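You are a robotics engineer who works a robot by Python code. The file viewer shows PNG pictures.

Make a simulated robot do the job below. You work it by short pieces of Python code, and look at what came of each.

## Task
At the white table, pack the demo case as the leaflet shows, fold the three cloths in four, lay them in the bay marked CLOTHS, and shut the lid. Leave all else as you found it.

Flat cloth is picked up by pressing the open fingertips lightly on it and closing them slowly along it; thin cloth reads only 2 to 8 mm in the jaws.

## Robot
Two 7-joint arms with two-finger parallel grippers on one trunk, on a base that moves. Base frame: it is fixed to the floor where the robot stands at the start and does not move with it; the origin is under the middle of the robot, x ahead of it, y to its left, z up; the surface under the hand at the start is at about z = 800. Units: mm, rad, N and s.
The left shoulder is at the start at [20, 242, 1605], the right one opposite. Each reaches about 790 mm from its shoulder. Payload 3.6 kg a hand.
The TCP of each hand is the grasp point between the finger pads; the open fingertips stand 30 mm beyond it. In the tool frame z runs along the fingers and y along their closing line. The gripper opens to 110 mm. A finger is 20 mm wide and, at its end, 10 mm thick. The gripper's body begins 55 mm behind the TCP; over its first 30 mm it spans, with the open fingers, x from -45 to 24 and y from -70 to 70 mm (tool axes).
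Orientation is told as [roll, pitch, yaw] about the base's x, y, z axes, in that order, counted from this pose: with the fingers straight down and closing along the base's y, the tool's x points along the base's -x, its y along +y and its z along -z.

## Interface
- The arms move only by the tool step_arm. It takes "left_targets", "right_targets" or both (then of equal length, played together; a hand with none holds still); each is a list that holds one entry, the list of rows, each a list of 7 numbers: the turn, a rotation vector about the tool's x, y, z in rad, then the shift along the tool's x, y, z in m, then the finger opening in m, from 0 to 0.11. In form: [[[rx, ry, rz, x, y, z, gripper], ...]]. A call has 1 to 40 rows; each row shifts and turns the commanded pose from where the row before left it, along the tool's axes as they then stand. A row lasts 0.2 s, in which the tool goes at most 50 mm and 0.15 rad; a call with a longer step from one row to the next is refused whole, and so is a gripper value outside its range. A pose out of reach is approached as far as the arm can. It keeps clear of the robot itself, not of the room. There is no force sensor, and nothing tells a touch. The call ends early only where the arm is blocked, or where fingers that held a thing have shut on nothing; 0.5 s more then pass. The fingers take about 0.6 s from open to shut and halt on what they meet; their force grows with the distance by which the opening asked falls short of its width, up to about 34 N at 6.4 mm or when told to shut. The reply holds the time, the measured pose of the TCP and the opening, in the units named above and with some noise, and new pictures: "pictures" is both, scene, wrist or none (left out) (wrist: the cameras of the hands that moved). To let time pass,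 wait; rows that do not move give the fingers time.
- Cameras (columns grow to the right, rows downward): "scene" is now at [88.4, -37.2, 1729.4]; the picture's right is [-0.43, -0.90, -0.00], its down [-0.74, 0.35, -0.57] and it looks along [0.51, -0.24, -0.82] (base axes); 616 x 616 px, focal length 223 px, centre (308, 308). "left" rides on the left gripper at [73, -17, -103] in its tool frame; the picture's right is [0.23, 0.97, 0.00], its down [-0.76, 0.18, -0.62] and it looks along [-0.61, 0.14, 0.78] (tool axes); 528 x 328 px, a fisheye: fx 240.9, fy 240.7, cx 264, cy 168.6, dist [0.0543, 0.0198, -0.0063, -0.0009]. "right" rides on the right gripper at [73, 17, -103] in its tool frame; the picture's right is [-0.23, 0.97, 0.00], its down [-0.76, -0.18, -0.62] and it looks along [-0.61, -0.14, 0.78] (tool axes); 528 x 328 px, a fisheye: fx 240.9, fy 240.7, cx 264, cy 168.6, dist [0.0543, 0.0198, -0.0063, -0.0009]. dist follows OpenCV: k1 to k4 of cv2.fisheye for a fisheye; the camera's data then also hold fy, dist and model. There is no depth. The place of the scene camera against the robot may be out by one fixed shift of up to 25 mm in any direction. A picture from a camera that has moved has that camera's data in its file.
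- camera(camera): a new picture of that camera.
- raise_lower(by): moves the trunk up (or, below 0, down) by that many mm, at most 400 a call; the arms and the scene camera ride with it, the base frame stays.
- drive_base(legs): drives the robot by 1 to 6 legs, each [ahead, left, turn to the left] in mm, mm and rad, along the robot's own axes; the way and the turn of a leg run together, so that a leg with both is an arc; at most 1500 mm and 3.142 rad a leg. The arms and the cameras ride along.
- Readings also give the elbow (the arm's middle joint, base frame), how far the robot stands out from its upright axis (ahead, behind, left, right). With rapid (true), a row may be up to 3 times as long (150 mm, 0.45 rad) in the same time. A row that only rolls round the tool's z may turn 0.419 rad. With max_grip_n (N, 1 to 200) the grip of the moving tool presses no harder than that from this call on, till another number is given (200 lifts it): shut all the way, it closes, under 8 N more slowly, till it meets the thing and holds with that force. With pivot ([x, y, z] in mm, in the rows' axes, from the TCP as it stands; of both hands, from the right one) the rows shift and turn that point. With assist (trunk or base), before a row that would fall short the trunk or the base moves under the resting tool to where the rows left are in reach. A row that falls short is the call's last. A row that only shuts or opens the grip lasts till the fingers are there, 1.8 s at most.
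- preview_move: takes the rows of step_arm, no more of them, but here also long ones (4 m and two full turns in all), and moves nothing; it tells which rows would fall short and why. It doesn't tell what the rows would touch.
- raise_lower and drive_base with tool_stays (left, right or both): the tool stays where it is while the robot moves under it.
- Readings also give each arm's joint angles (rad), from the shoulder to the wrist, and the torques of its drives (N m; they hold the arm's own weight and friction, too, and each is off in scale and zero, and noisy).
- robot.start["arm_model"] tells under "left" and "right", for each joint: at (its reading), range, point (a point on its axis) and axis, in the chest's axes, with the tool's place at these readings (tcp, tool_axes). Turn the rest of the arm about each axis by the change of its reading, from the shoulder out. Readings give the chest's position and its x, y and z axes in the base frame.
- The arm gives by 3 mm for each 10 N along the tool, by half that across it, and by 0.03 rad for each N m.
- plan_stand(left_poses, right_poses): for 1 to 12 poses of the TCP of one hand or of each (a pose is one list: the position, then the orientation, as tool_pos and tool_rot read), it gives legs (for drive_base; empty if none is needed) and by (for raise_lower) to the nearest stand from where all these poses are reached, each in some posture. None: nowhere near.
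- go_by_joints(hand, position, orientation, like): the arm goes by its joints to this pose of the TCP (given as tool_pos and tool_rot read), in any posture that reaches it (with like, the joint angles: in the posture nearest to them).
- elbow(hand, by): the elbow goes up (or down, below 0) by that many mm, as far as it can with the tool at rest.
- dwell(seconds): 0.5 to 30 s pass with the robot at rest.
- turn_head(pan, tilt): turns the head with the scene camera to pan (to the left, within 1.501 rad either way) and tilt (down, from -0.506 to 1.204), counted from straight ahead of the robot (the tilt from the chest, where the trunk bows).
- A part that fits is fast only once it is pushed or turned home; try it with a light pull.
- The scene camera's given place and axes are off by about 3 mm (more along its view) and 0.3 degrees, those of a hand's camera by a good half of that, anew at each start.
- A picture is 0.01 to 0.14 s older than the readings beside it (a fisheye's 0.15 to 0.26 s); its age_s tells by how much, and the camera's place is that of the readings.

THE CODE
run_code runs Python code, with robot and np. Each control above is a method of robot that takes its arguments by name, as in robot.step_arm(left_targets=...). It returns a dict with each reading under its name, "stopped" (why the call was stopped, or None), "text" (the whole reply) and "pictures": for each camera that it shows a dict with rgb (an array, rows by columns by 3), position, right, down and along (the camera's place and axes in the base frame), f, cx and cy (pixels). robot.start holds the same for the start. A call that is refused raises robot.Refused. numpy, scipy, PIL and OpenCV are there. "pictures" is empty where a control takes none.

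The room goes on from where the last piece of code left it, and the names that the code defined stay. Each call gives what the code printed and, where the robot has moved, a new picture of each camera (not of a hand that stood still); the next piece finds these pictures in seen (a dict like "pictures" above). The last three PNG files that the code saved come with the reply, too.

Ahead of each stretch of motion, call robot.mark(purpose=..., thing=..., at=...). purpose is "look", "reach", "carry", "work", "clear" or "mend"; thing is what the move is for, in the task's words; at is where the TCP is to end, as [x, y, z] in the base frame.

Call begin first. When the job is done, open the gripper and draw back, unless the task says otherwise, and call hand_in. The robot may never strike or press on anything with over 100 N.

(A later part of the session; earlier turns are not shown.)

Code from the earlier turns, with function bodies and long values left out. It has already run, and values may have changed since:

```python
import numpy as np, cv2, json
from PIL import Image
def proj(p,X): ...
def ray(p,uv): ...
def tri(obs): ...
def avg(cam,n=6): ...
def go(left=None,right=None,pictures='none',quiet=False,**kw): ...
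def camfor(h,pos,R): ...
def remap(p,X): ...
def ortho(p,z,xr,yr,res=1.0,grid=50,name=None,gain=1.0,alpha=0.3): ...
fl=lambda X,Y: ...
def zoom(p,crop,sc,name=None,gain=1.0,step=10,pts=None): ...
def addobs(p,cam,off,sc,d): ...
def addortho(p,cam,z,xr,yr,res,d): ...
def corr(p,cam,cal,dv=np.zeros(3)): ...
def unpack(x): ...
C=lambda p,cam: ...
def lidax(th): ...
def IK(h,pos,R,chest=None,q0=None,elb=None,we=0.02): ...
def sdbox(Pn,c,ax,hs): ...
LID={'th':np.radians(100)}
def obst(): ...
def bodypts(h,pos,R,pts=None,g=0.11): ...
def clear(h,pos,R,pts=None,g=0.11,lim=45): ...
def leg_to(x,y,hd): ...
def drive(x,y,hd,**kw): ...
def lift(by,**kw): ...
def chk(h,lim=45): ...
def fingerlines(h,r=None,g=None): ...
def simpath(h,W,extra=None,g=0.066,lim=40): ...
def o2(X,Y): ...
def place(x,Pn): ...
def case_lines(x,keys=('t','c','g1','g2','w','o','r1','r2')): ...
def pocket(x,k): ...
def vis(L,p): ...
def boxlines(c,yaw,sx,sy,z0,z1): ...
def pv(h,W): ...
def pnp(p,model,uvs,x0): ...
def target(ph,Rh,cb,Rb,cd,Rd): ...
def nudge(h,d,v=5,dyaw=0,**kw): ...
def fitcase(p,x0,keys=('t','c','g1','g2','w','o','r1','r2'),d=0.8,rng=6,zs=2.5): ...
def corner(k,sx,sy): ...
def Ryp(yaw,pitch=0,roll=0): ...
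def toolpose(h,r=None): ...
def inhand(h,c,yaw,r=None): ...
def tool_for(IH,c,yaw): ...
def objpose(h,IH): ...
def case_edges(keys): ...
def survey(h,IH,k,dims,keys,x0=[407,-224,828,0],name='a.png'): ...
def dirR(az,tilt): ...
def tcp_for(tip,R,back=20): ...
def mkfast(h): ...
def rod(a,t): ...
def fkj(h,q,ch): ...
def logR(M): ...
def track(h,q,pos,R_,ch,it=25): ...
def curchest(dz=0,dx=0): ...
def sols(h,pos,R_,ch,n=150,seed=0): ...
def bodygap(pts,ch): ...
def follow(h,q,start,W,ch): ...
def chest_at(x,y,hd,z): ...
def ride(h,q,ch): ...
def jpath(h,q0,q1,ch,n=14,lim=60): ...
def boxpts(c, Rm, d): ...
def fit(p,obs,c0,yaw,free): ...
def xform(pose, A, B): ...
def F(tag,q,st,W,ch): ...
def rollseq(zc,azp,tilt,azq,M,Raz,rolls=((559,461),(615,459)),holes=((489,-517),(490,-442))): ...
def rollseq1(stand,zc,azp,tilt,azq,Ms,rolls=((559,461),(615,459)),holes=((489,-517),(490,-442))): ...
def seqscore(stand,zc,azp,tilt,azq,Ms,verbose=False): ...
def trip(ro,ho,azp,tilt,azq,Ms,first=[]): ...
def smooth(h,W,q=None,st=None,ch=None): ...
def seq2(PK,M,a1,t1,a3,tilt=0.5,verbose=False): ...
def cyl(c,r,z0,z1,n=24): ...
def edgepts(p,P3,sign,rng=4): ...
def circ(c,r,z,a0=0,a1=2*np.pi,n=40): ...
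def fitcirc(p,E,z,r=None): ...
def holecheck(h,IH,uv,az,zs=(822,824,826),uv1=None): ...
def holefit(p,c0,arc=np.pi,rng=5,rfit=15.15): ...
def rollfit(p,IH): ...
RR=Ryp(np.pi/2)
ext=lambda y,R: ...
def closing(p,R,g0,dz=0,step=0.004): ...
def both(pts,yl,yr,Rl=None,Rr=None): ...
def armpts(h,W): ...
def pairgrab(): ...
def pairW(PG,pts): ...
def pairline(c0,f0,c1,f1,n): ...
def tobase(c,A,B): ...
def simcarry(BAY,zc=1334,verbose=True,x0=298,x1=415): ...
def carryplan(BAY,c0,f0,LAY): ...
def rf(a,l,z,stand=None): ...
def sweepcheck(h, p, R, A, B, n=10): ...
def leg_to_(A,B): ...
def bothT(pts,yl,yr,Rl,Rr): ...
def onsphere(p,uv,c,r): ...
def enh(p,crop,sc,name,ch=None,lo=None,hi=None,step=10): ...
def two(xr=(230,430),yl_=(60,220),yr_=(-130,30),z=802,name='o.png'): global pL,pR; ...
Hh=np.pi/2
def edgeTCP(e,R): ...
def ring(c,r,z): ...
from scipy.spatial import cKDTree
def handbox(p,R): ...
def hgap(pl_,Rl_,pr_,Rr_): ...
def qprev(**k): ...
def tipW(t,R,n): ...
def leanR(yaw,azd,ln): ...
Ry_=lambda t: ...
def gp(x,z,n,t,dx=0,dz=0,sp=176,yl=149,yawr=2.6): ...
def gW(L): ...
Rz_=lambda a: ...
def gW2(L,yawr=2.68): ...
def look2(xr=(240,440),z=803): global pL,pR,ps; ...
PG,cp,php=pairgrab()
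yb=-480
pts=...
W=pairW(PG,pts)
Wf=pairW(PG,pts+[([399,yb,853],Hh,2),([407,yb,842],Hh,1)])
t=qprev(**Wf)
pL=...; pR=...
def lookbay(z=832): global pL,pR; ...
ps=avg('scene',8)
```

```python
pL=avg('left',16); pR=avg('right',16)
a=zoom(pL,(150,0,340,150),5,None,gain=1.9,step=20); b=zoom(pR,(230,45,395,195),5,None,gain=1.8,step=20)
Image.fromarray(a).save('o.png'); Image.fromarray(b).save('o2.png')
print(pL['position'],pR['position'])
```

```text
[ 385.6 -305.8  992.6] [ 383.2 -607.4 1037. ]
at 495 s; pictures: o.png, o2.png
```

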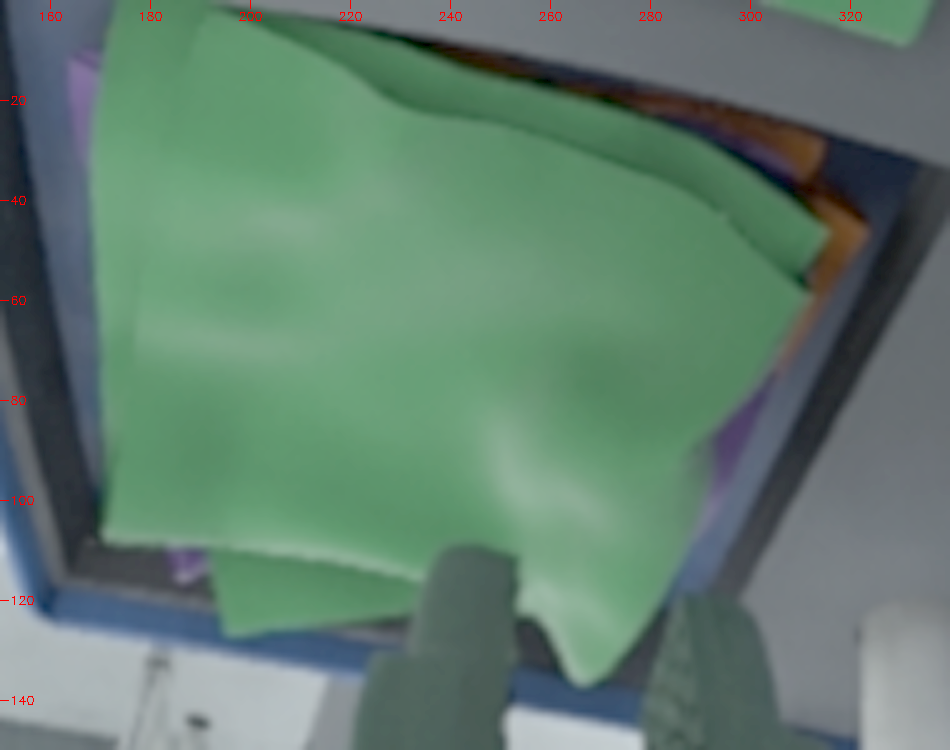

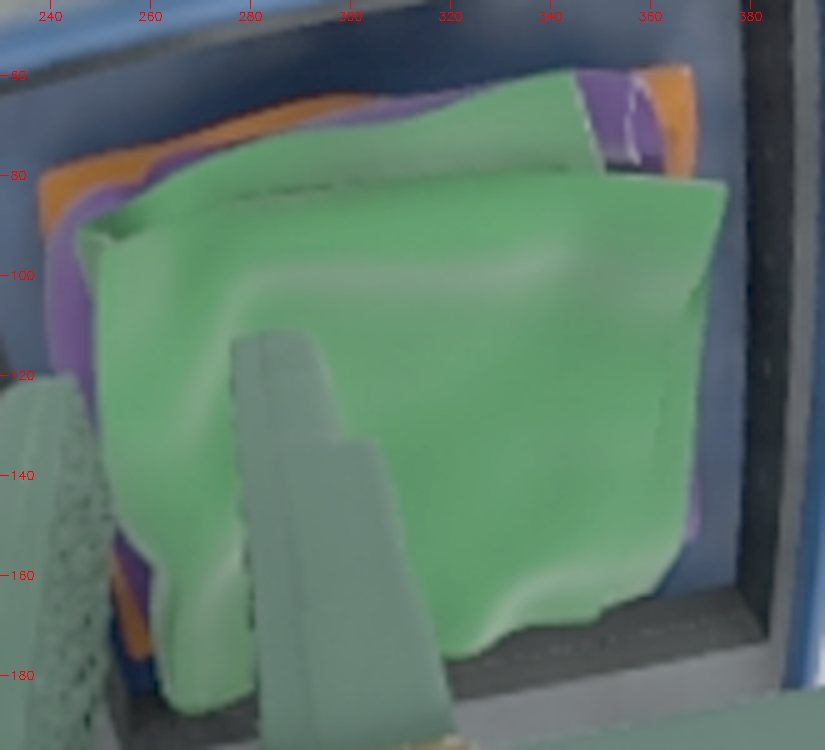

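```python
for a,b in (((171,108),(375,82)),((195,127),(344,59.5)),((266,137),(247,92))): print(tri([(pL,a),(pR,b)]))
print(LID)
ps=avg('scene',12); LS=ps
th=LID['th']; a_,n_=lidax(th); Hc=np.array([537,-365,837.])
segs=[[Hc+a_*297+n_*21+[0,y,0] for y in (-45,45)],[Hc+a_*264+n_*44+[0,y,0] for y in (-208,208)],[Hc+a_*264+[0,y,0] for y in (-208,208)]]
zoom(ps,(195,195,415,425),5,'o.png',gain=1.6,step=20,pts=segs);
```

```text
(array([ 304.7, -525.5,  836.4]), [np.float64(2.4), np.float64(2.4)])
(array([ 332.3, -551.1,  839.6]), [np.float64(2.2), np.float64(2.2)])
(array([ 417.1, -540.4,  841.4]), [np.float64(2.1), np.float64(2.1)])
{'th': np.float64(1.7453292519943295)}
at 495 s; pictures: o.png
```

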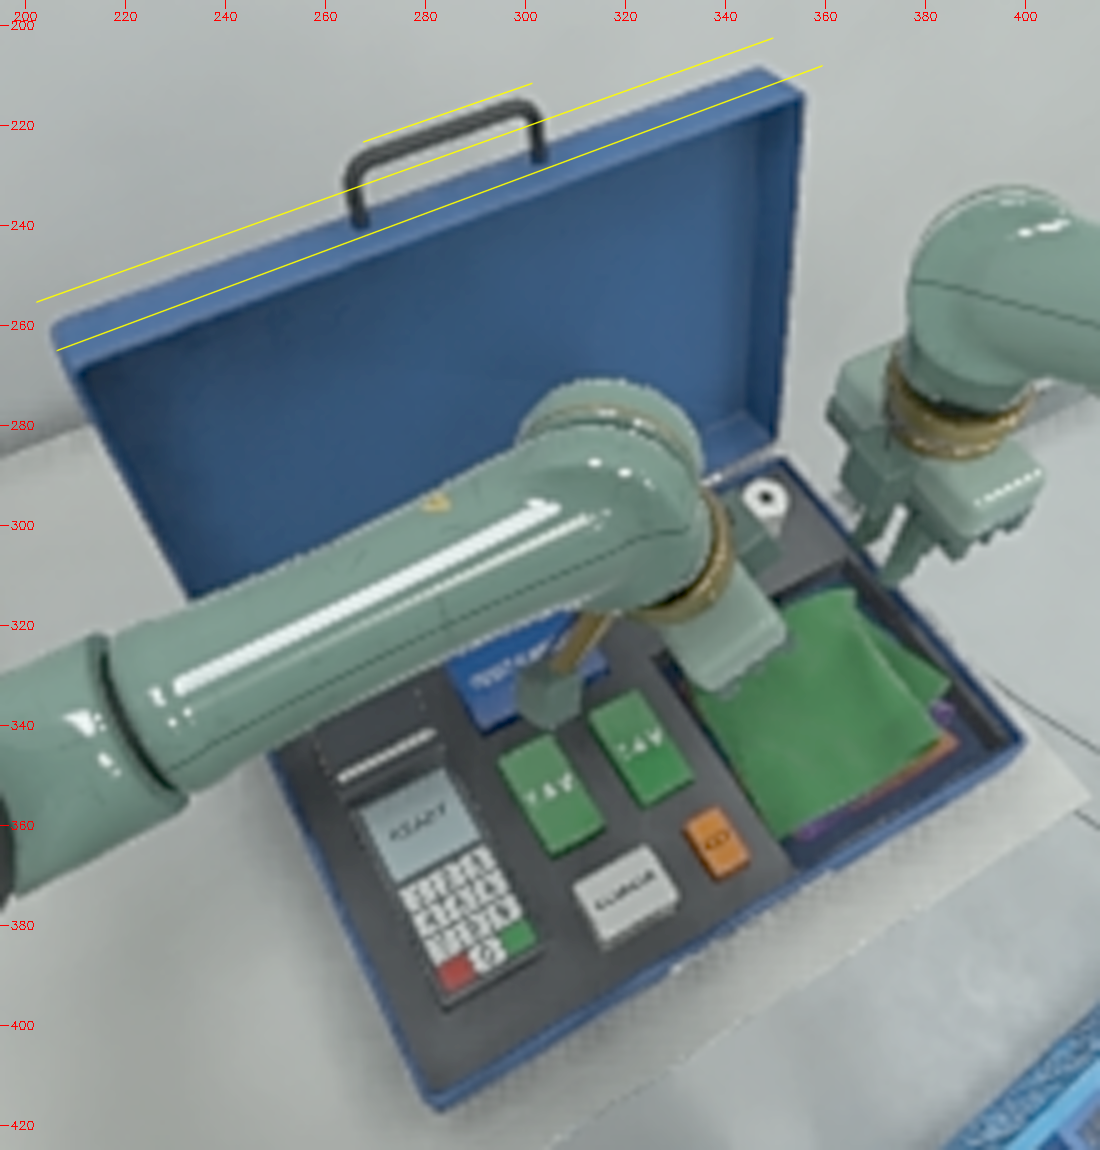

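```python
def Rh(deg): return Ry_(-np.radians(deg))@RR
def barpos(thd,H_=(537,837),L=297,N=21,y=-365):
    a_,n_=lidax(np.radians(thd)); return np.array([H_[0],y,H_[1]])+a_*L+n_*N
def lean(thd): return 27+(100-thd)/100*21
def hp(thd,back=14,**k): 
    R=Rh(lean(thd)); return dict(p=barpos(thd,**k)-back*R[:,2],R=R)
print(barpos(100),Rh(27)[:,2])
WR=[dict(p=[425,-480,1080],R=Rh(10),n=4),dict(p=[510,-395,1195],R=Rh(22),g=0.034,n=4),dict(**hp(100,70),n=2)]
WL=[dict(p=[400,-300,965],n=3),dict(p=[420,-30,915],n=7)]
arc=[dict(**hp(100),n=2)]+[dict(**hp(t),n=1) for t in np.arange(95,-1,-5)]
print(qprev(left=WL,right=WR)); print(qprev(left=WL+[dict(n=22)],right=WR+arc)); print(smooth('right',WR+arc),smooth('left',WL))
simpath('right',WR,g=0.034,lim=50); simpath('left',WL,g=0.018,lim=50)
```

```text
[ 609.25447158 -365.         1125.84129091] [ 0.4539905   0.         -0.89100652]
every row is in reach
every row is in reach
(np.float64(0.21), np.float64(0.07), 0.1, np.float64(11.3), array([ 0.75,  0.77, -2.03,  2.05, -0.27, -1.11,  0.37]), 12) (np.float64(0.2), np.float64(0.21), 0.0, np.float64(5.0), array([-0.13,  1.35, -0.82,  2.28,  0.76, -0.7 ,  0.31]), 84)
[ 408. -521.  970.] 0.0 [ 1.3  0.4 -1.6  1.4  1.7 -1.5 -0.8] [ 129. -587. 1240.] []
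[ 414. -507. 1007.] 0.0 [ 1.4  0.5 -1.6  1.5  1.8 -1.5 -0.7] [ 128. -594. 1258.] []
[ 419. -494. 1043.] 0.0 [ 1.4  0.5 -1.6  1.6  1.8 -1.6 -0.6] [ 128. -598. 1276.] []
[ 425. -480. 1080.] 0.0 [ 1.5  0.5 -1.6  1.6  1.8 -1.6 -0.6] [ 130. -600. 1295.] []
[ 446. -459. 1109.] 0.0 [ 1.5  0.4 -1.6  1.6  1.8 -1.6 -0.5] [ 147. -591. 1308.] []
[ 468. -438. 1138.] 0.0 [ 1.6  0.4 -1.6  1.6  1.8 -1.6 -0.5] [ 163. -580. 1322.] []
[ 489. -416. 1166.] 0.0 [ 1.6  0.3 -1.5  1.6  1.8 -1.6 -0.4] [ 179. -566. 1336.] []
[ 510. -395. 1195.] 0.0 [ 1.7  0.2 -1.5  1.5  1.8 -1.6 -0.4] [ 195. -550. 1349.] []
[ 544. -380. 1192.] 0.0 [ 1.6  0.1 -1.5  1.4  1.8 -1.5 -0.5] [ 216. -526. 1343.] []
[ 577. -365. 1188.] 0.0 [ 1.6  0.  -1.5  1.2  1.7 -1.5 -0.5] [ 235. -498. 1337.] [(37, 'fing', 'handle')]
[ 401. -379.  944.] 0.0 [ 0.6  0.2 -1.   1.7  1.  -1.6  0.6] [ 418.   -6. 1079.] []
[ 401. -340.  955.] 0.0 [ 0.6  0.3 -1.   1.9  1.  -1.6  0.6] [ 426.   31. 1078.] []
[ 400. -300.  965.] 0.0 [ 0.5  0.5 -1.   2.   1.1 -1.6  0.7] [ 432.   69. 1082.] []
[ 403. -261.  958.] 0.0 [ 0.4  0.6 -1.   2.1  1.1 -1.6  0.6] [ 433.  110. 1087.] []
[ 406. -223.  951.] 0.0 [ 0.4  0.7 -1.   2.2  1.  -1.5  0.6] [ 432.  151. 1099.] []
[ 409. -184.  944.] 0.0 [ 0.3  0.8 -0.9  2.2  1.  -1.4  0.5] [ 430.  190. 1117.] []
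[ 411. -146.  936.] 0.0 [ 0.2  1.  -0.9  2.3  1.  -1.2  0.5] [ 428.  227. 1143.] []
[ 414. -107.  929.] 0.0 [ 0.1  1.1 -0.9  2.3  0.9 -1.1  0.4] [ 427.  258. 1174.] []
[417. -69. 922.] 0.0 [ 0.   1.2 -0.9  2.3  0.8 -0.9  0.4] [ 427.  281. 1210.] []
[420. -30. 915.] 0.0 [-0.1  1.4 -0.9  2.3  0.7 -0.7  0.3] [ 430.  296. 1246.] []
at 495 s; pictures: scene
```

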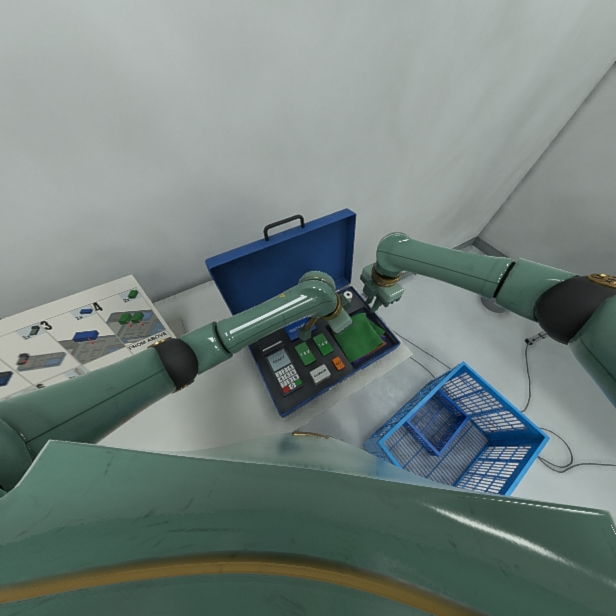

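```python
def lean(thd): return float(np.interp(thd,[0,30,60,100],[42,30,25,27]))
arc=[dict(**hp(100),n=2)]+[dict(**hp(t),n=1) for t in np.arange(95,-1,-5)]
WL=[dict(p=[402,-300,960],n=3),dict(p=[425,-45,915],n=7)]
print(qprev(left=WL+[dict(n=22)],right=WR+arc),smooth('right',WR+arc))
robot.mark(purpose="reach",thing="lid",at=hp(100)['p'].round().tolist())
r=go(left=WL,right=WR)
pR=avg('right',10); pL=avg('left',10); ps=avg('scene',10); H1=pR; HL0=pL
segs=[[barpos(100,y=y) for y in np.linspace(-410,-320,10)],[Hc+a_*264+n_*44+[0,y,0] for y in np.linspace(-208,208,30)],[Hc+a_*264+[0,y,0] for y in np.linspace(-208,208,30)]]
zoom(pR,(120,0,400,240),4,'o.png',gain=1.5,step=20,pts=segs)
ortho(C(ps,'scene'),835,(250,560),(-600,-130),0.4,None,'o2.png',gain=1.4);
```

```text
every row is in reach (np.float64(0.19), np.float64(0.11), 0.0, np.float64(10.9), array([ 0.8 ,  0.76, -2.02,  2.08, -0.06, -1.14,  0.26]), 13)
left [425.4 -44.6 915.8] [-0.003 -0.47  -1.579] err [0.4 0.4 0.8] [ 0.     0.003 -0.001] op 18.4 q [-0.05  1.31 -0.85  2.27  0.83 -0.76  0.29] el [ 427.  292. 1232.]
right [ 577.5 -364.8 1188.3] [-0.469 -0.002  1.569] err [0.  0.2 0.1] [ 0.002  0.002 -0.002] op 34.3 q [ 1.6   0.01 -1.46  1.21  1.7  -1.51 -0.52] el [ 235. -496. 1333.]
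at 497 s; pictures: scene, right, left, o.png, o2.png
```

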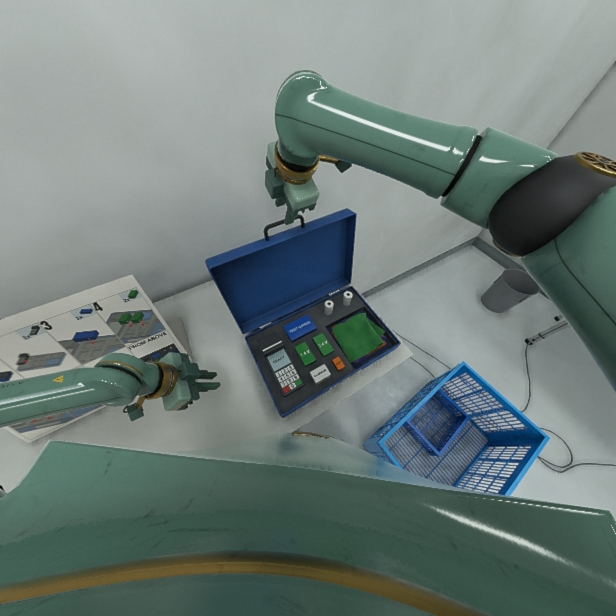

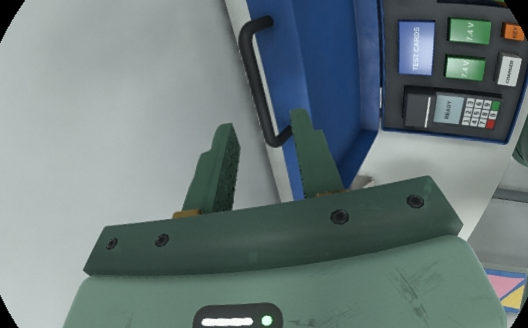

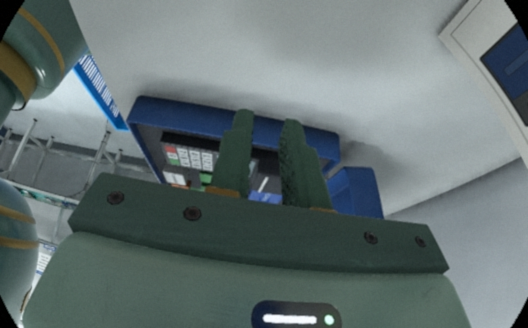

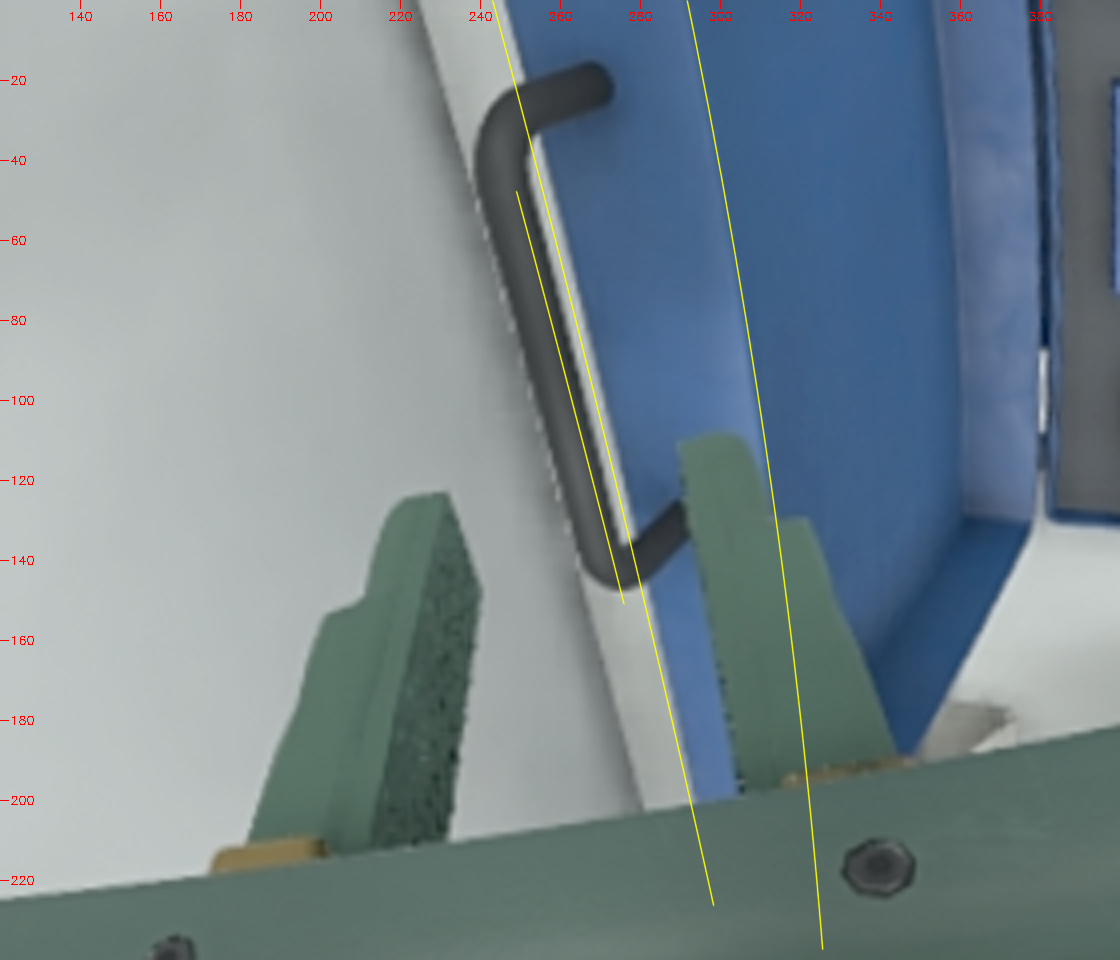

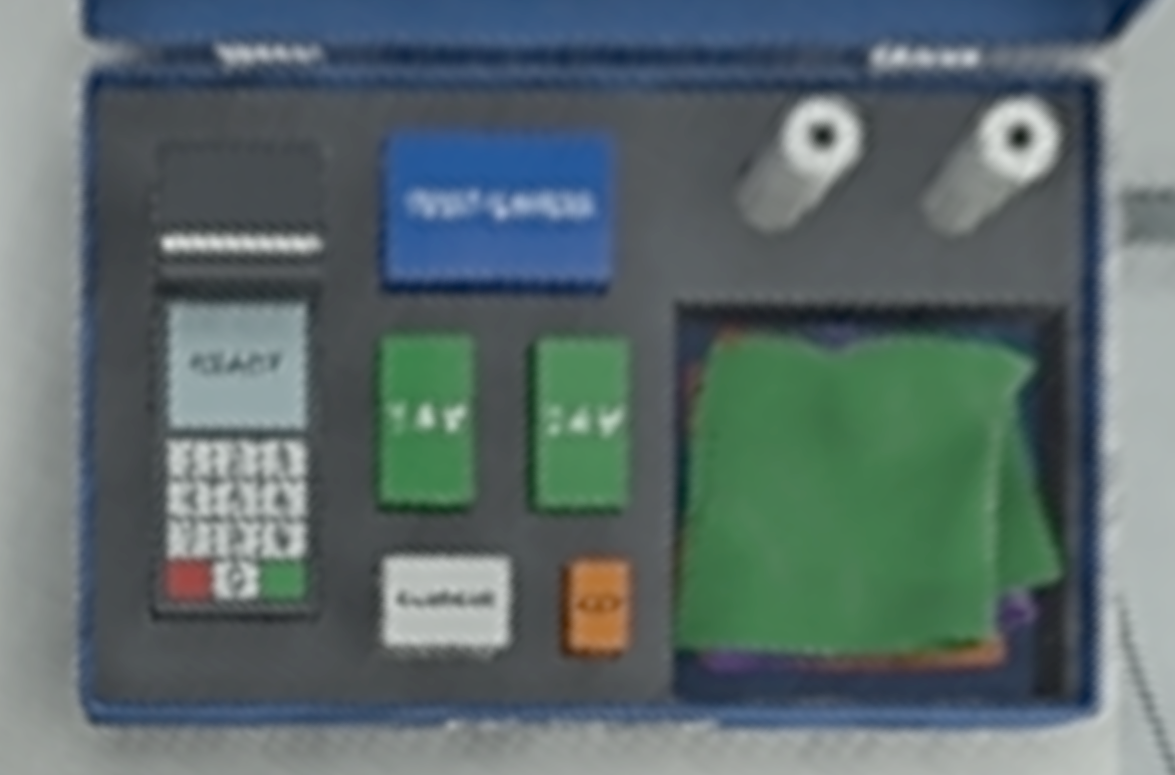

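```python
w=hp(100,42); w['p']=w['p']+[1.6,0,0.8]
r=go(right=[dict(**w,g=0.028,n=2)])
pR=avg('right',10); H2=pR
a=zoom(H1,(220,0,320,160),6,None,gain=1.6,step=10); b=zoom(H2,(220,0,340,160),6,None,gain=1.6,step=10,pts=[[barpos(100,y=y) for y in np.linspace(-410,-320,10)]])
Image.fromarray(np.hstack([a,b])).save('o.png')
```

```text
right [ 592.3 -364.2 1164.6] [-0.469 -0.002  1.569] err [0.5 0.8 0.5] [ 0.002  0.002 -0.002] op 28.3 q [ 1.56 -0.04 -1.47  1.11  1.65 -1.46 -0.59] el [ 243. -483. 1318.]
at 498 s; pictures: scene, right, o.png
```

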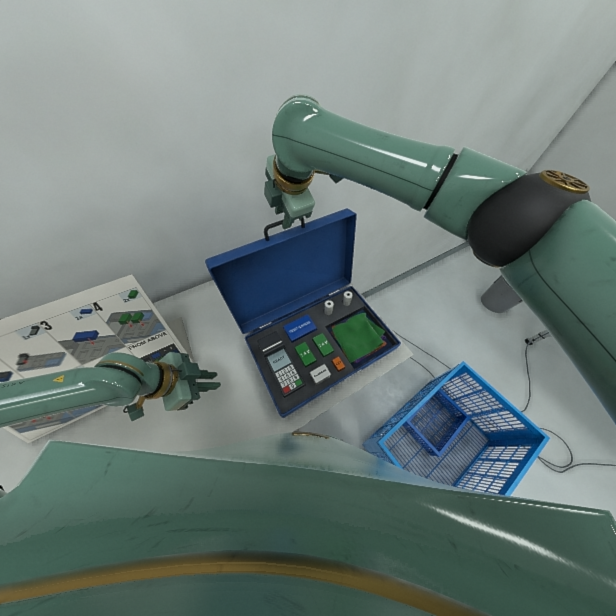

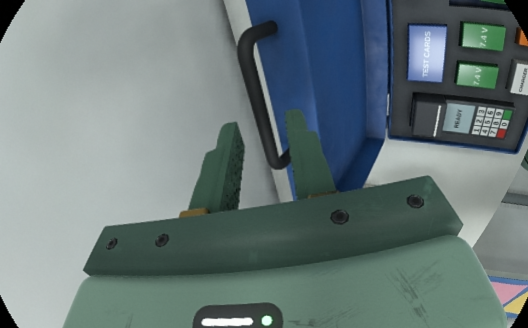

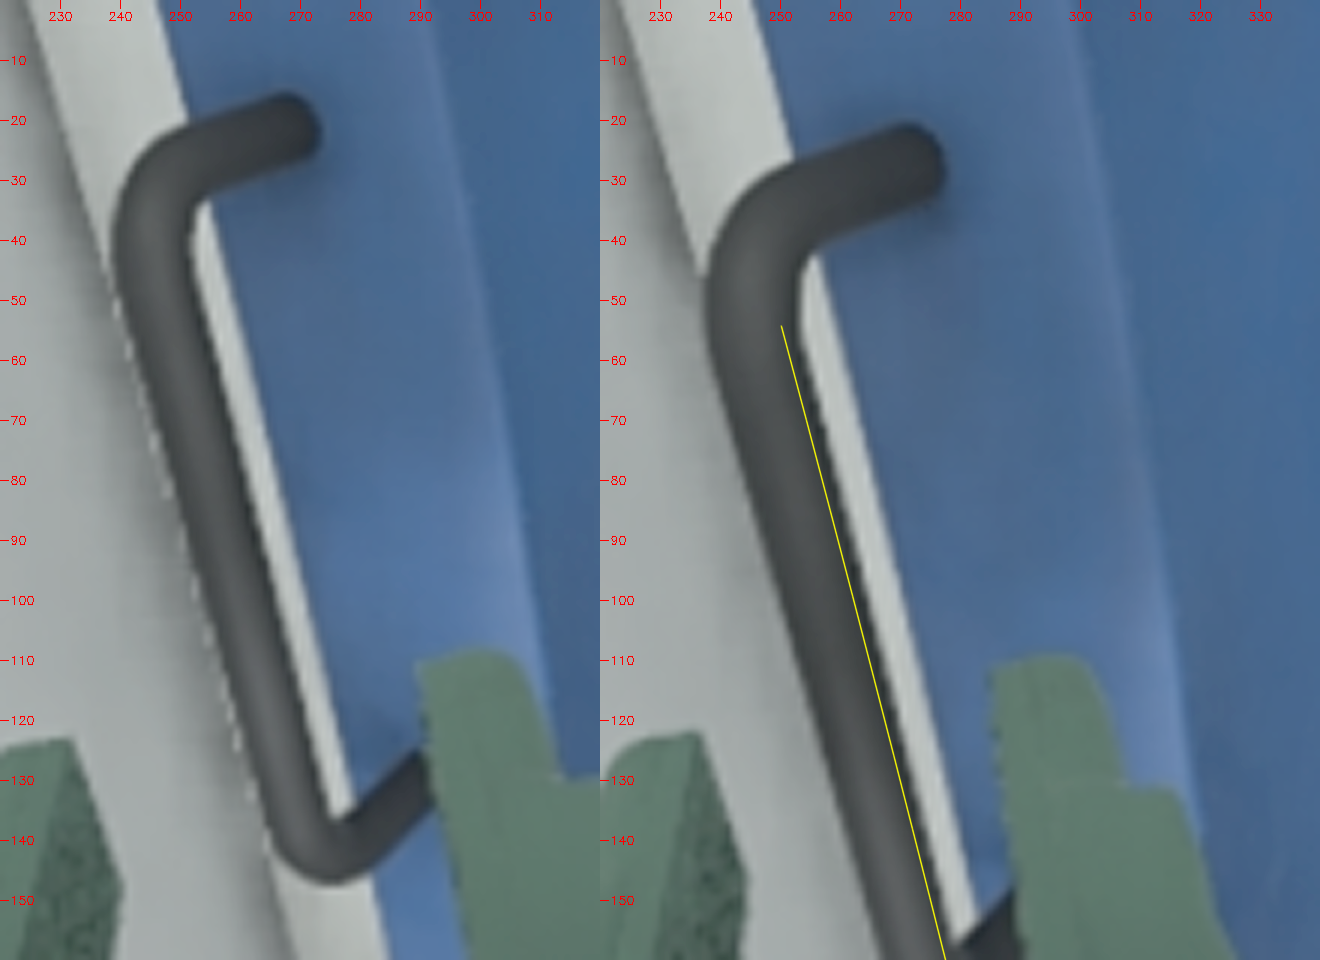

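```python
from scipy.optimize import least_squares
def skel(p,box):
    x0,y0,x1,y1=box; im=p['rgb'][y0:y1,x0:x1].astype(float)
    m=(im.max(2)<75)&((im.max(2)-im.min(2))<16)
    n,lab,st,_=cv2.connectedComponentsWithStats(m.astype(np.uint8)); k=1+np.argmax(st[1:,4]); m=lab==k
    return m,np.argwhere(m)[:,::-1]+[x0,y0]
def hmodel(v):
    x,z,yc,hw=v; rr=9; B=np.array([x,0,z]); ey=np.array([0,1,0.]); P=[]
    for s in (-1,1):
        P+=[B+ey*(yc+s*hw)-a_*d for d in np.linspace(rr,31,12)]
        P+=[B+ey*(yc+s*(hw-rr+rr*np.sin(t)))-a_*(rr-rr*np.cos(t)) for t in np.linspace(0,np.pi/2,10)]
    P+=[B+ey*(yc+y) for y in np.linspace(-hw+rr,hw-rr,80)]
    return np.array(P)
D=[(p,)+skel(p,(230,10,292,175)) for p in (H1,H2)]
def res(v):
    P=hmodel(v); out=[]
    for p,m,pix in D:
        uv=proj(p,P); out.append(cKDTree(uv).query(pix[::3])[0])
    return np.concatenate(out)
s=least_squares(res,[611,1127,-368,50],diff_step=1e-4,x_scale=1); print(s.x.round(1))
Image.fromarray(np.hstack([zoom(p,(220,0,320,180),5,None,gain=1.6,step=0,pts=list(hmodel(s.x)[::2])) for p in (H1,H2)])).save('o.png')
```

```text
[ 597.7 1148.7 -382.7   41.3]
at 498 s; pictures: o.png
```

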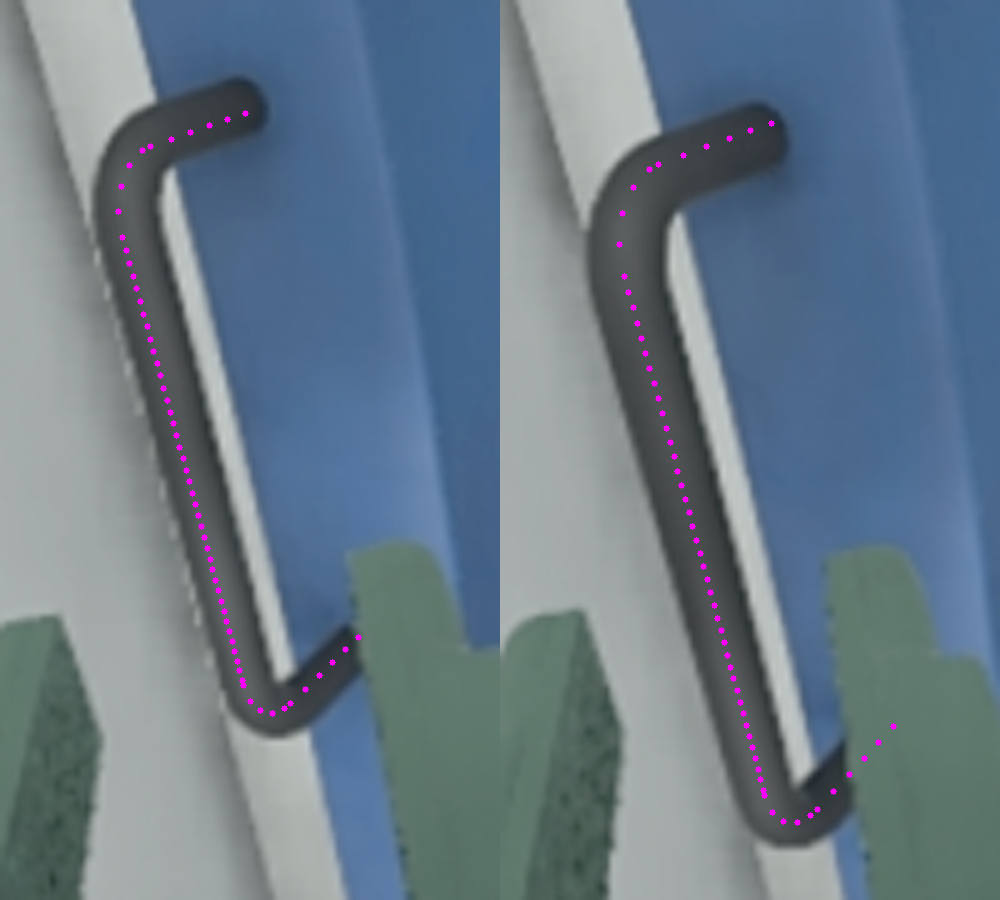

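```python
LSc=C(LS,'scene')
print('far corner',tri([(H1,(274.5,141.5)),(H2,(278.5,163))]),tri([(H1,(274.5,141.5)),(H2,(278.5,163)),(LSc,(266,229.5))]))
print('near corner',tri([(H1,(247,32)),(H2,(247.5,40)),(LSc,(301.5,216.5))]))
print('near post base',tri([(H1,(268,21.5)),(H2,(271.5,28)),(LSc,(303,226))]))
print('near post base, calibrated hand cam',tri([(C(H1,'right'),(268,21.5)),(C(H2,'right'),(271.5,28)),(LSc,(303,226))]))
segs=[[barpos(100,y=y) for y in (-410,-320)],[Hc+a_*264+n_*44+[0,y,0] for y in (-208,208)],[Hc+a_*264+[0,y,0] for y in (-208,208)],[Hc+[0,y,0] for y in (-208,208)],[[275,-157,838],[275,-572,838]]]
zoom(LSc,(195,195,415,425),5,'o.png',gain=1.6,step=20,pts=segs);
```

```text
far corner (array([ 598.4, -341.8, 1141.9]), [np.float64(0.3), np.float64(0.3)]) (array([ 614. , -321.9, 1117.5]), [np.float64(1.7), np.float64(1.5), np.float64(0.3)])
near corner (array([ 612.4, -418.8, 1119.4]), [np.float64(1.7), np.float64(1.1), np.float64(0.7)])
near post base (array([ 607.9, -420.5, 1093.5]), [np.float64(2.2), np.float64(1.3), np.float64(1.1)])
near post base, calibrated hand cam (array([ 608.3, -420.7, 1093.1]), [np.float64(2.2), np.float64(1.2), np.float64(1.2)])
at 498 s; pictures: o.png
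```

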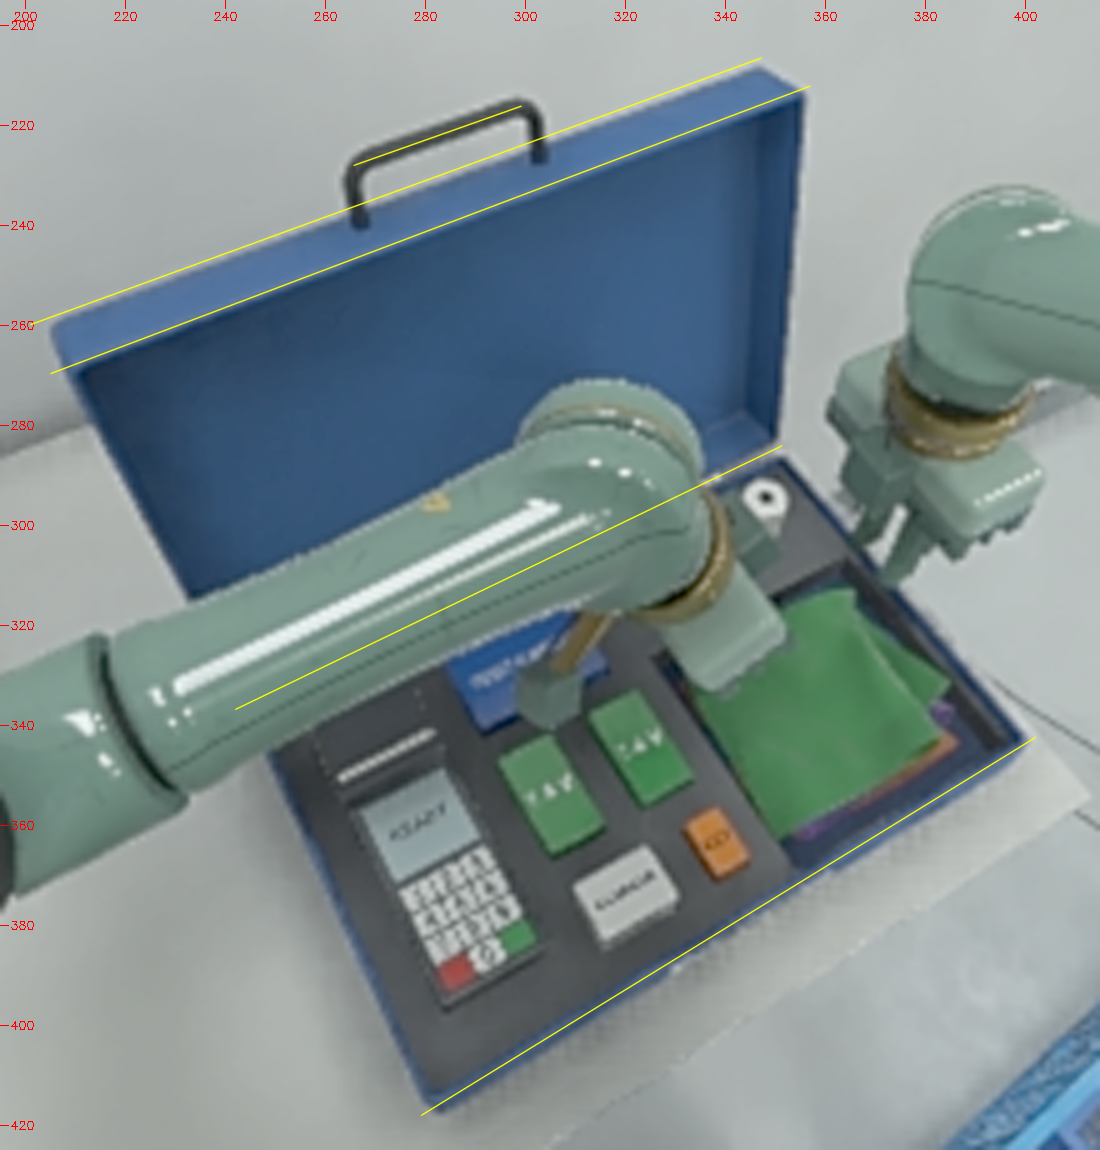

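```python
KW=dict(L=294.5,N=24.3,y=-368)
w=hp(100,14,**KW); print(w['p'],barpos(100,**KW))
r=go(right=[dict(**w,g=0.022,n=3)])
r=go(right=[dict(g=0.0,n=1),dict(n=4)],max_grip_n=12)
pR=avg('right',8)
zoom(pR,(180,20,380,230),4,'o.png',gain=1.6,step=0);
```

```text
[ 605.71434972 -368.         1135.28032388] [ 612.07021672 -368.         1122.80623254]
right [ 605.8 -367.5 1135.4] [-0.468  0.     1.571] err [0.1 0.5 0.1] [-0.     0.003  0.   ] op 21.4 q [ 1.5  -0.09 -1.47  1.    1.6  -1.4  -0.68] el [ 248. -468. 1302.]
right [ 607.1 -367.3 1135.9] [-0.468 -0.001  1.567] err [1.4 0.7 0.6] [ 0.001  0.003 -0.004] op 9.7 q [ 1.5  -0.09 -1.47  0.99  1.6  -1.4  -0.68] el [ 249. -467. 1302.]
at 501 s; pictures: scene, right, o.png
```

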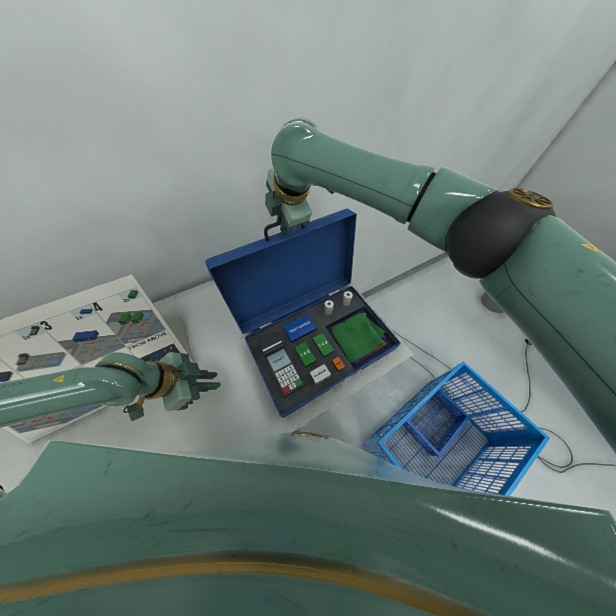

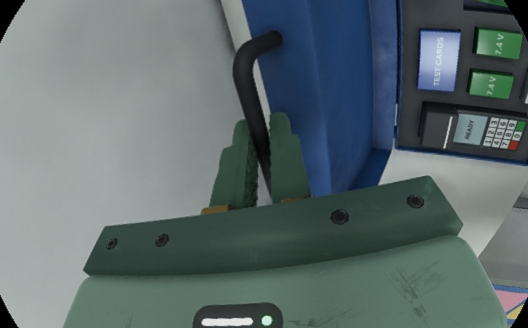

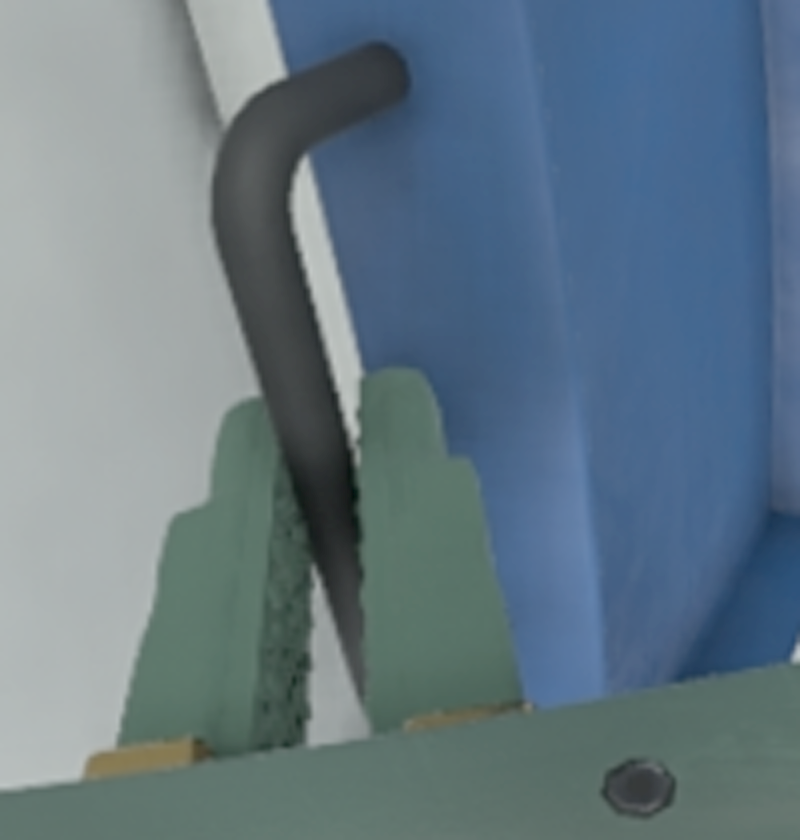

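```python
robot.mark(purpose="work",thing="lid",at=hp(0,14,**KW)['p'].round().tolist())
HL0=avg('left',6)
r=go(right=[dict(**hp(t,14,**KW),n=1) for t in (98.5,96,92,87,81,75)])
pL=avg('left',6); pR=avg('right',6)
a=zoom(HL0,(110,80,400,230),3,None,gain=1.5,step=20); b=zoom(pL,(110,80,400,230),3,None,gain=1.5,step=20)
Image.fromarray(np.vstack([a,b])).save('o.png')
```

```text
right [ 477.9 -366.9 1140.3] [-0.461  0.002  1.565] err [-0.3  1.1 -0.1] [-0.002 -0.012 -0.006] op 9.9 q [ 1.56  0.28 -1.58  1.75  1.59 -1.5  -0.22] el [ 181. -563. 1316.]
at 503 s; pictures: scene, right, o.png
```

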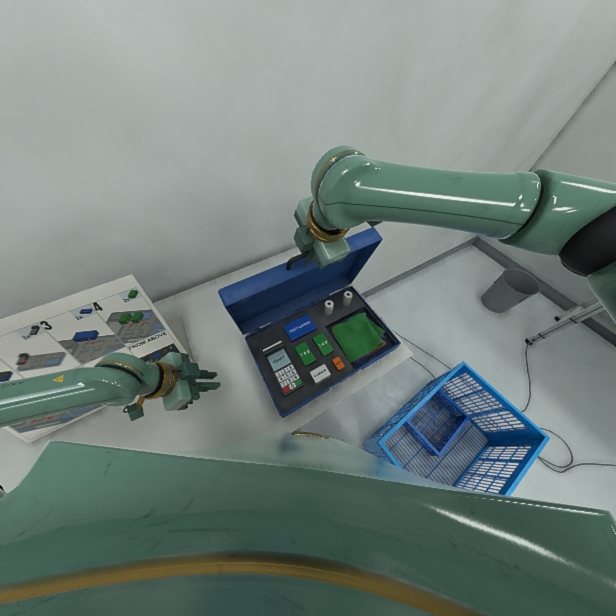

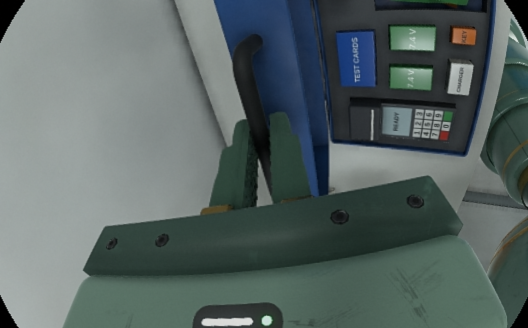

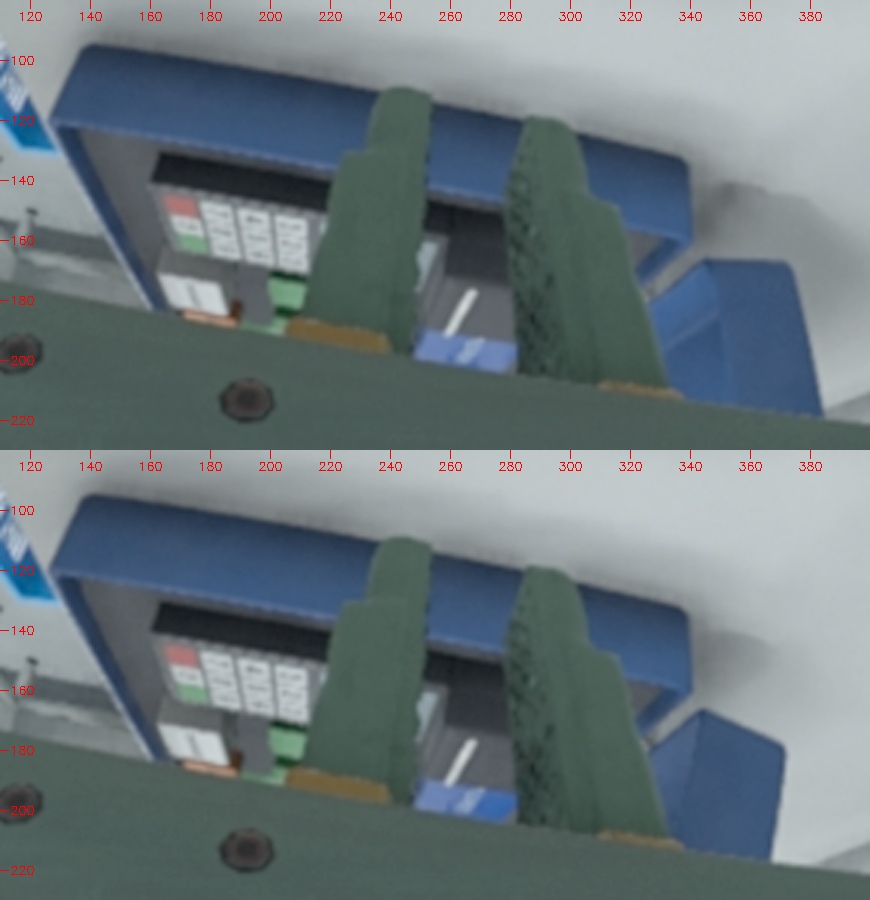

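```python
def ony(p,uv,y):
    d=ray(p,uv); return p['position']+d*(y-p['position'][1])/d[1]
def side(p,y,xr,zr,res=0.3):
    xs=np.arange(xr[0],xr[1],res); zs=np.arange(zr[1],zr[0],-res); Z,X=np.meshgrid(zs,xs,indexing='ij')
    im=remap(p,np.stack([X,np.full_like(X,y),Z],-1)); im=np.clip(255*(im/255.)**(1/1.6),0,255).astype(np.uint8); ov=im.copy()
    for x in np.arange(np.ceil(xr[0]/20)*20,xr[1],20):
        c=int((x-xr[0])/res); cv2.line(ov,(c,0),(c,im.shape[0]),(255,255,0),1); cv2.putText(im,str(int(x)),(c+2,12),0,0.4,(255,0,0),1)
    for z in np.arange(np.ceil(zr[0]/20)*20,zr[1],20):
        r_=int((zr[1]-z)/res); cv2.line(ov,(0,r_),(im.shape[1],r_),(255,255,0),1); cv2.putText(im,str(int(z)),(2,r_-2),0,0.4,(255,0,0),1)
    return cv2.addWeighted(ov,0.15,im,0.85,0)
Image.fromarray(np.vstack([side(HL0,-158,(250,630),(785,920)),side(pL,-158,(250,630),(785,920))])).save('o.png')
print(proj(pR,barpos(75,**KW)))
```

```text
[263.21504158 141.94997831]
at 503 s; pictures: o.png
```

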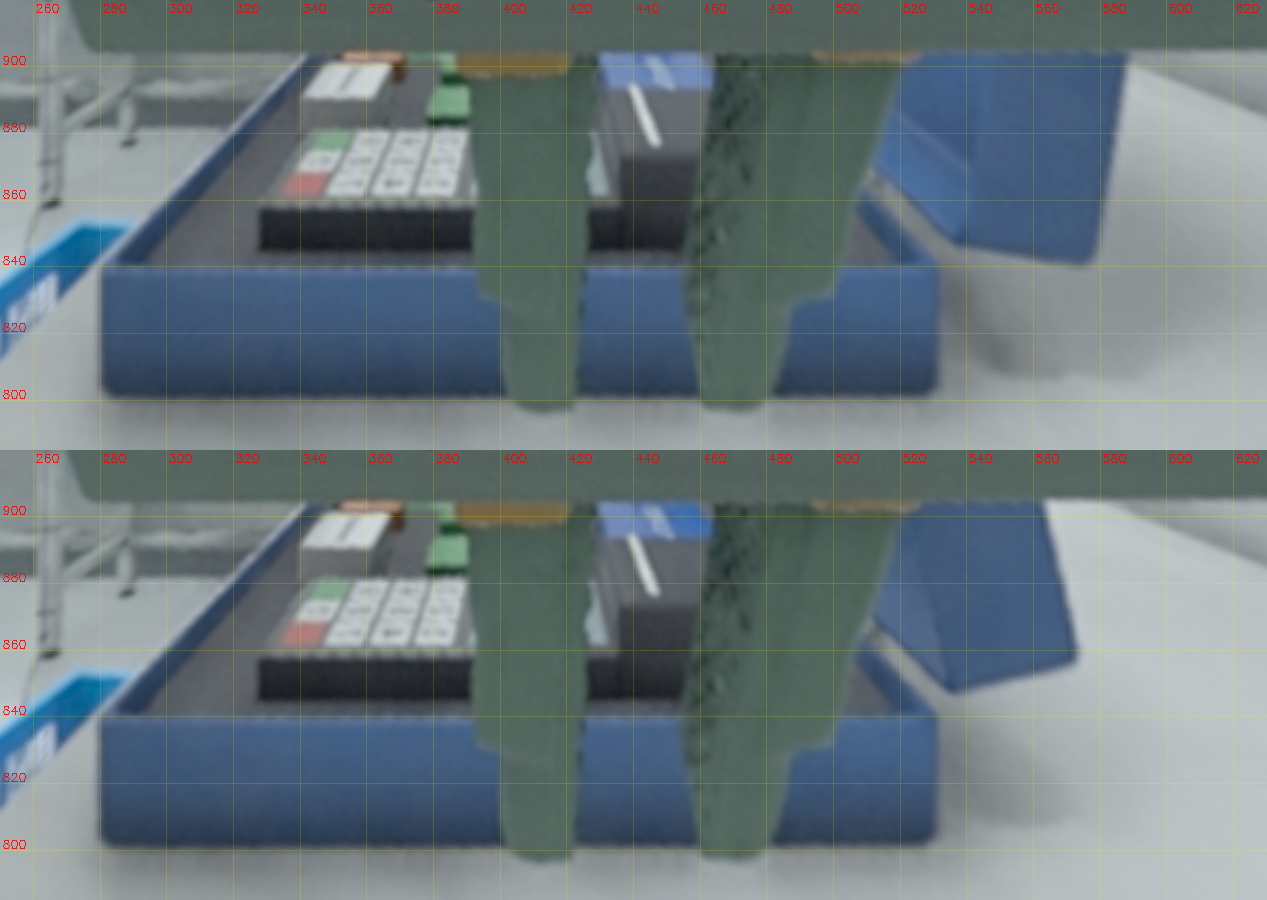

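```python
KW=dict(H_=(538,838),L=293.5,N=23.5,y=-367.5)
W=[dict(**hp(t,14,**KW),n=1) for t in (71,65,58,51,44,37,30,24,18,13,9,6,4)]
t=qprev(right=W+[dict(**hp(-2,14,**KW),n=2)]); print(t)
if t.startswith('every'):
    r=go(right=W)
    pL=avg('left',6); pR=avg('right',6)
    Image.fromarray(side(pL,-160,(230,600),(785,920))).save('o.png')
```

```text
every row is in reach
right [ 236.7 -364.4  892.5] [-0.707  0.001  1.576] err [-1.1  3.1 -0.1] [-0.001 -0.002  0.005] op 9.9 q [ 0.85  0.77 -2.01  2.17  0.07 -1.19  0.21] el [ -15. -595. 1159.]
at 506 s; pictures: scene, right, o.png
```

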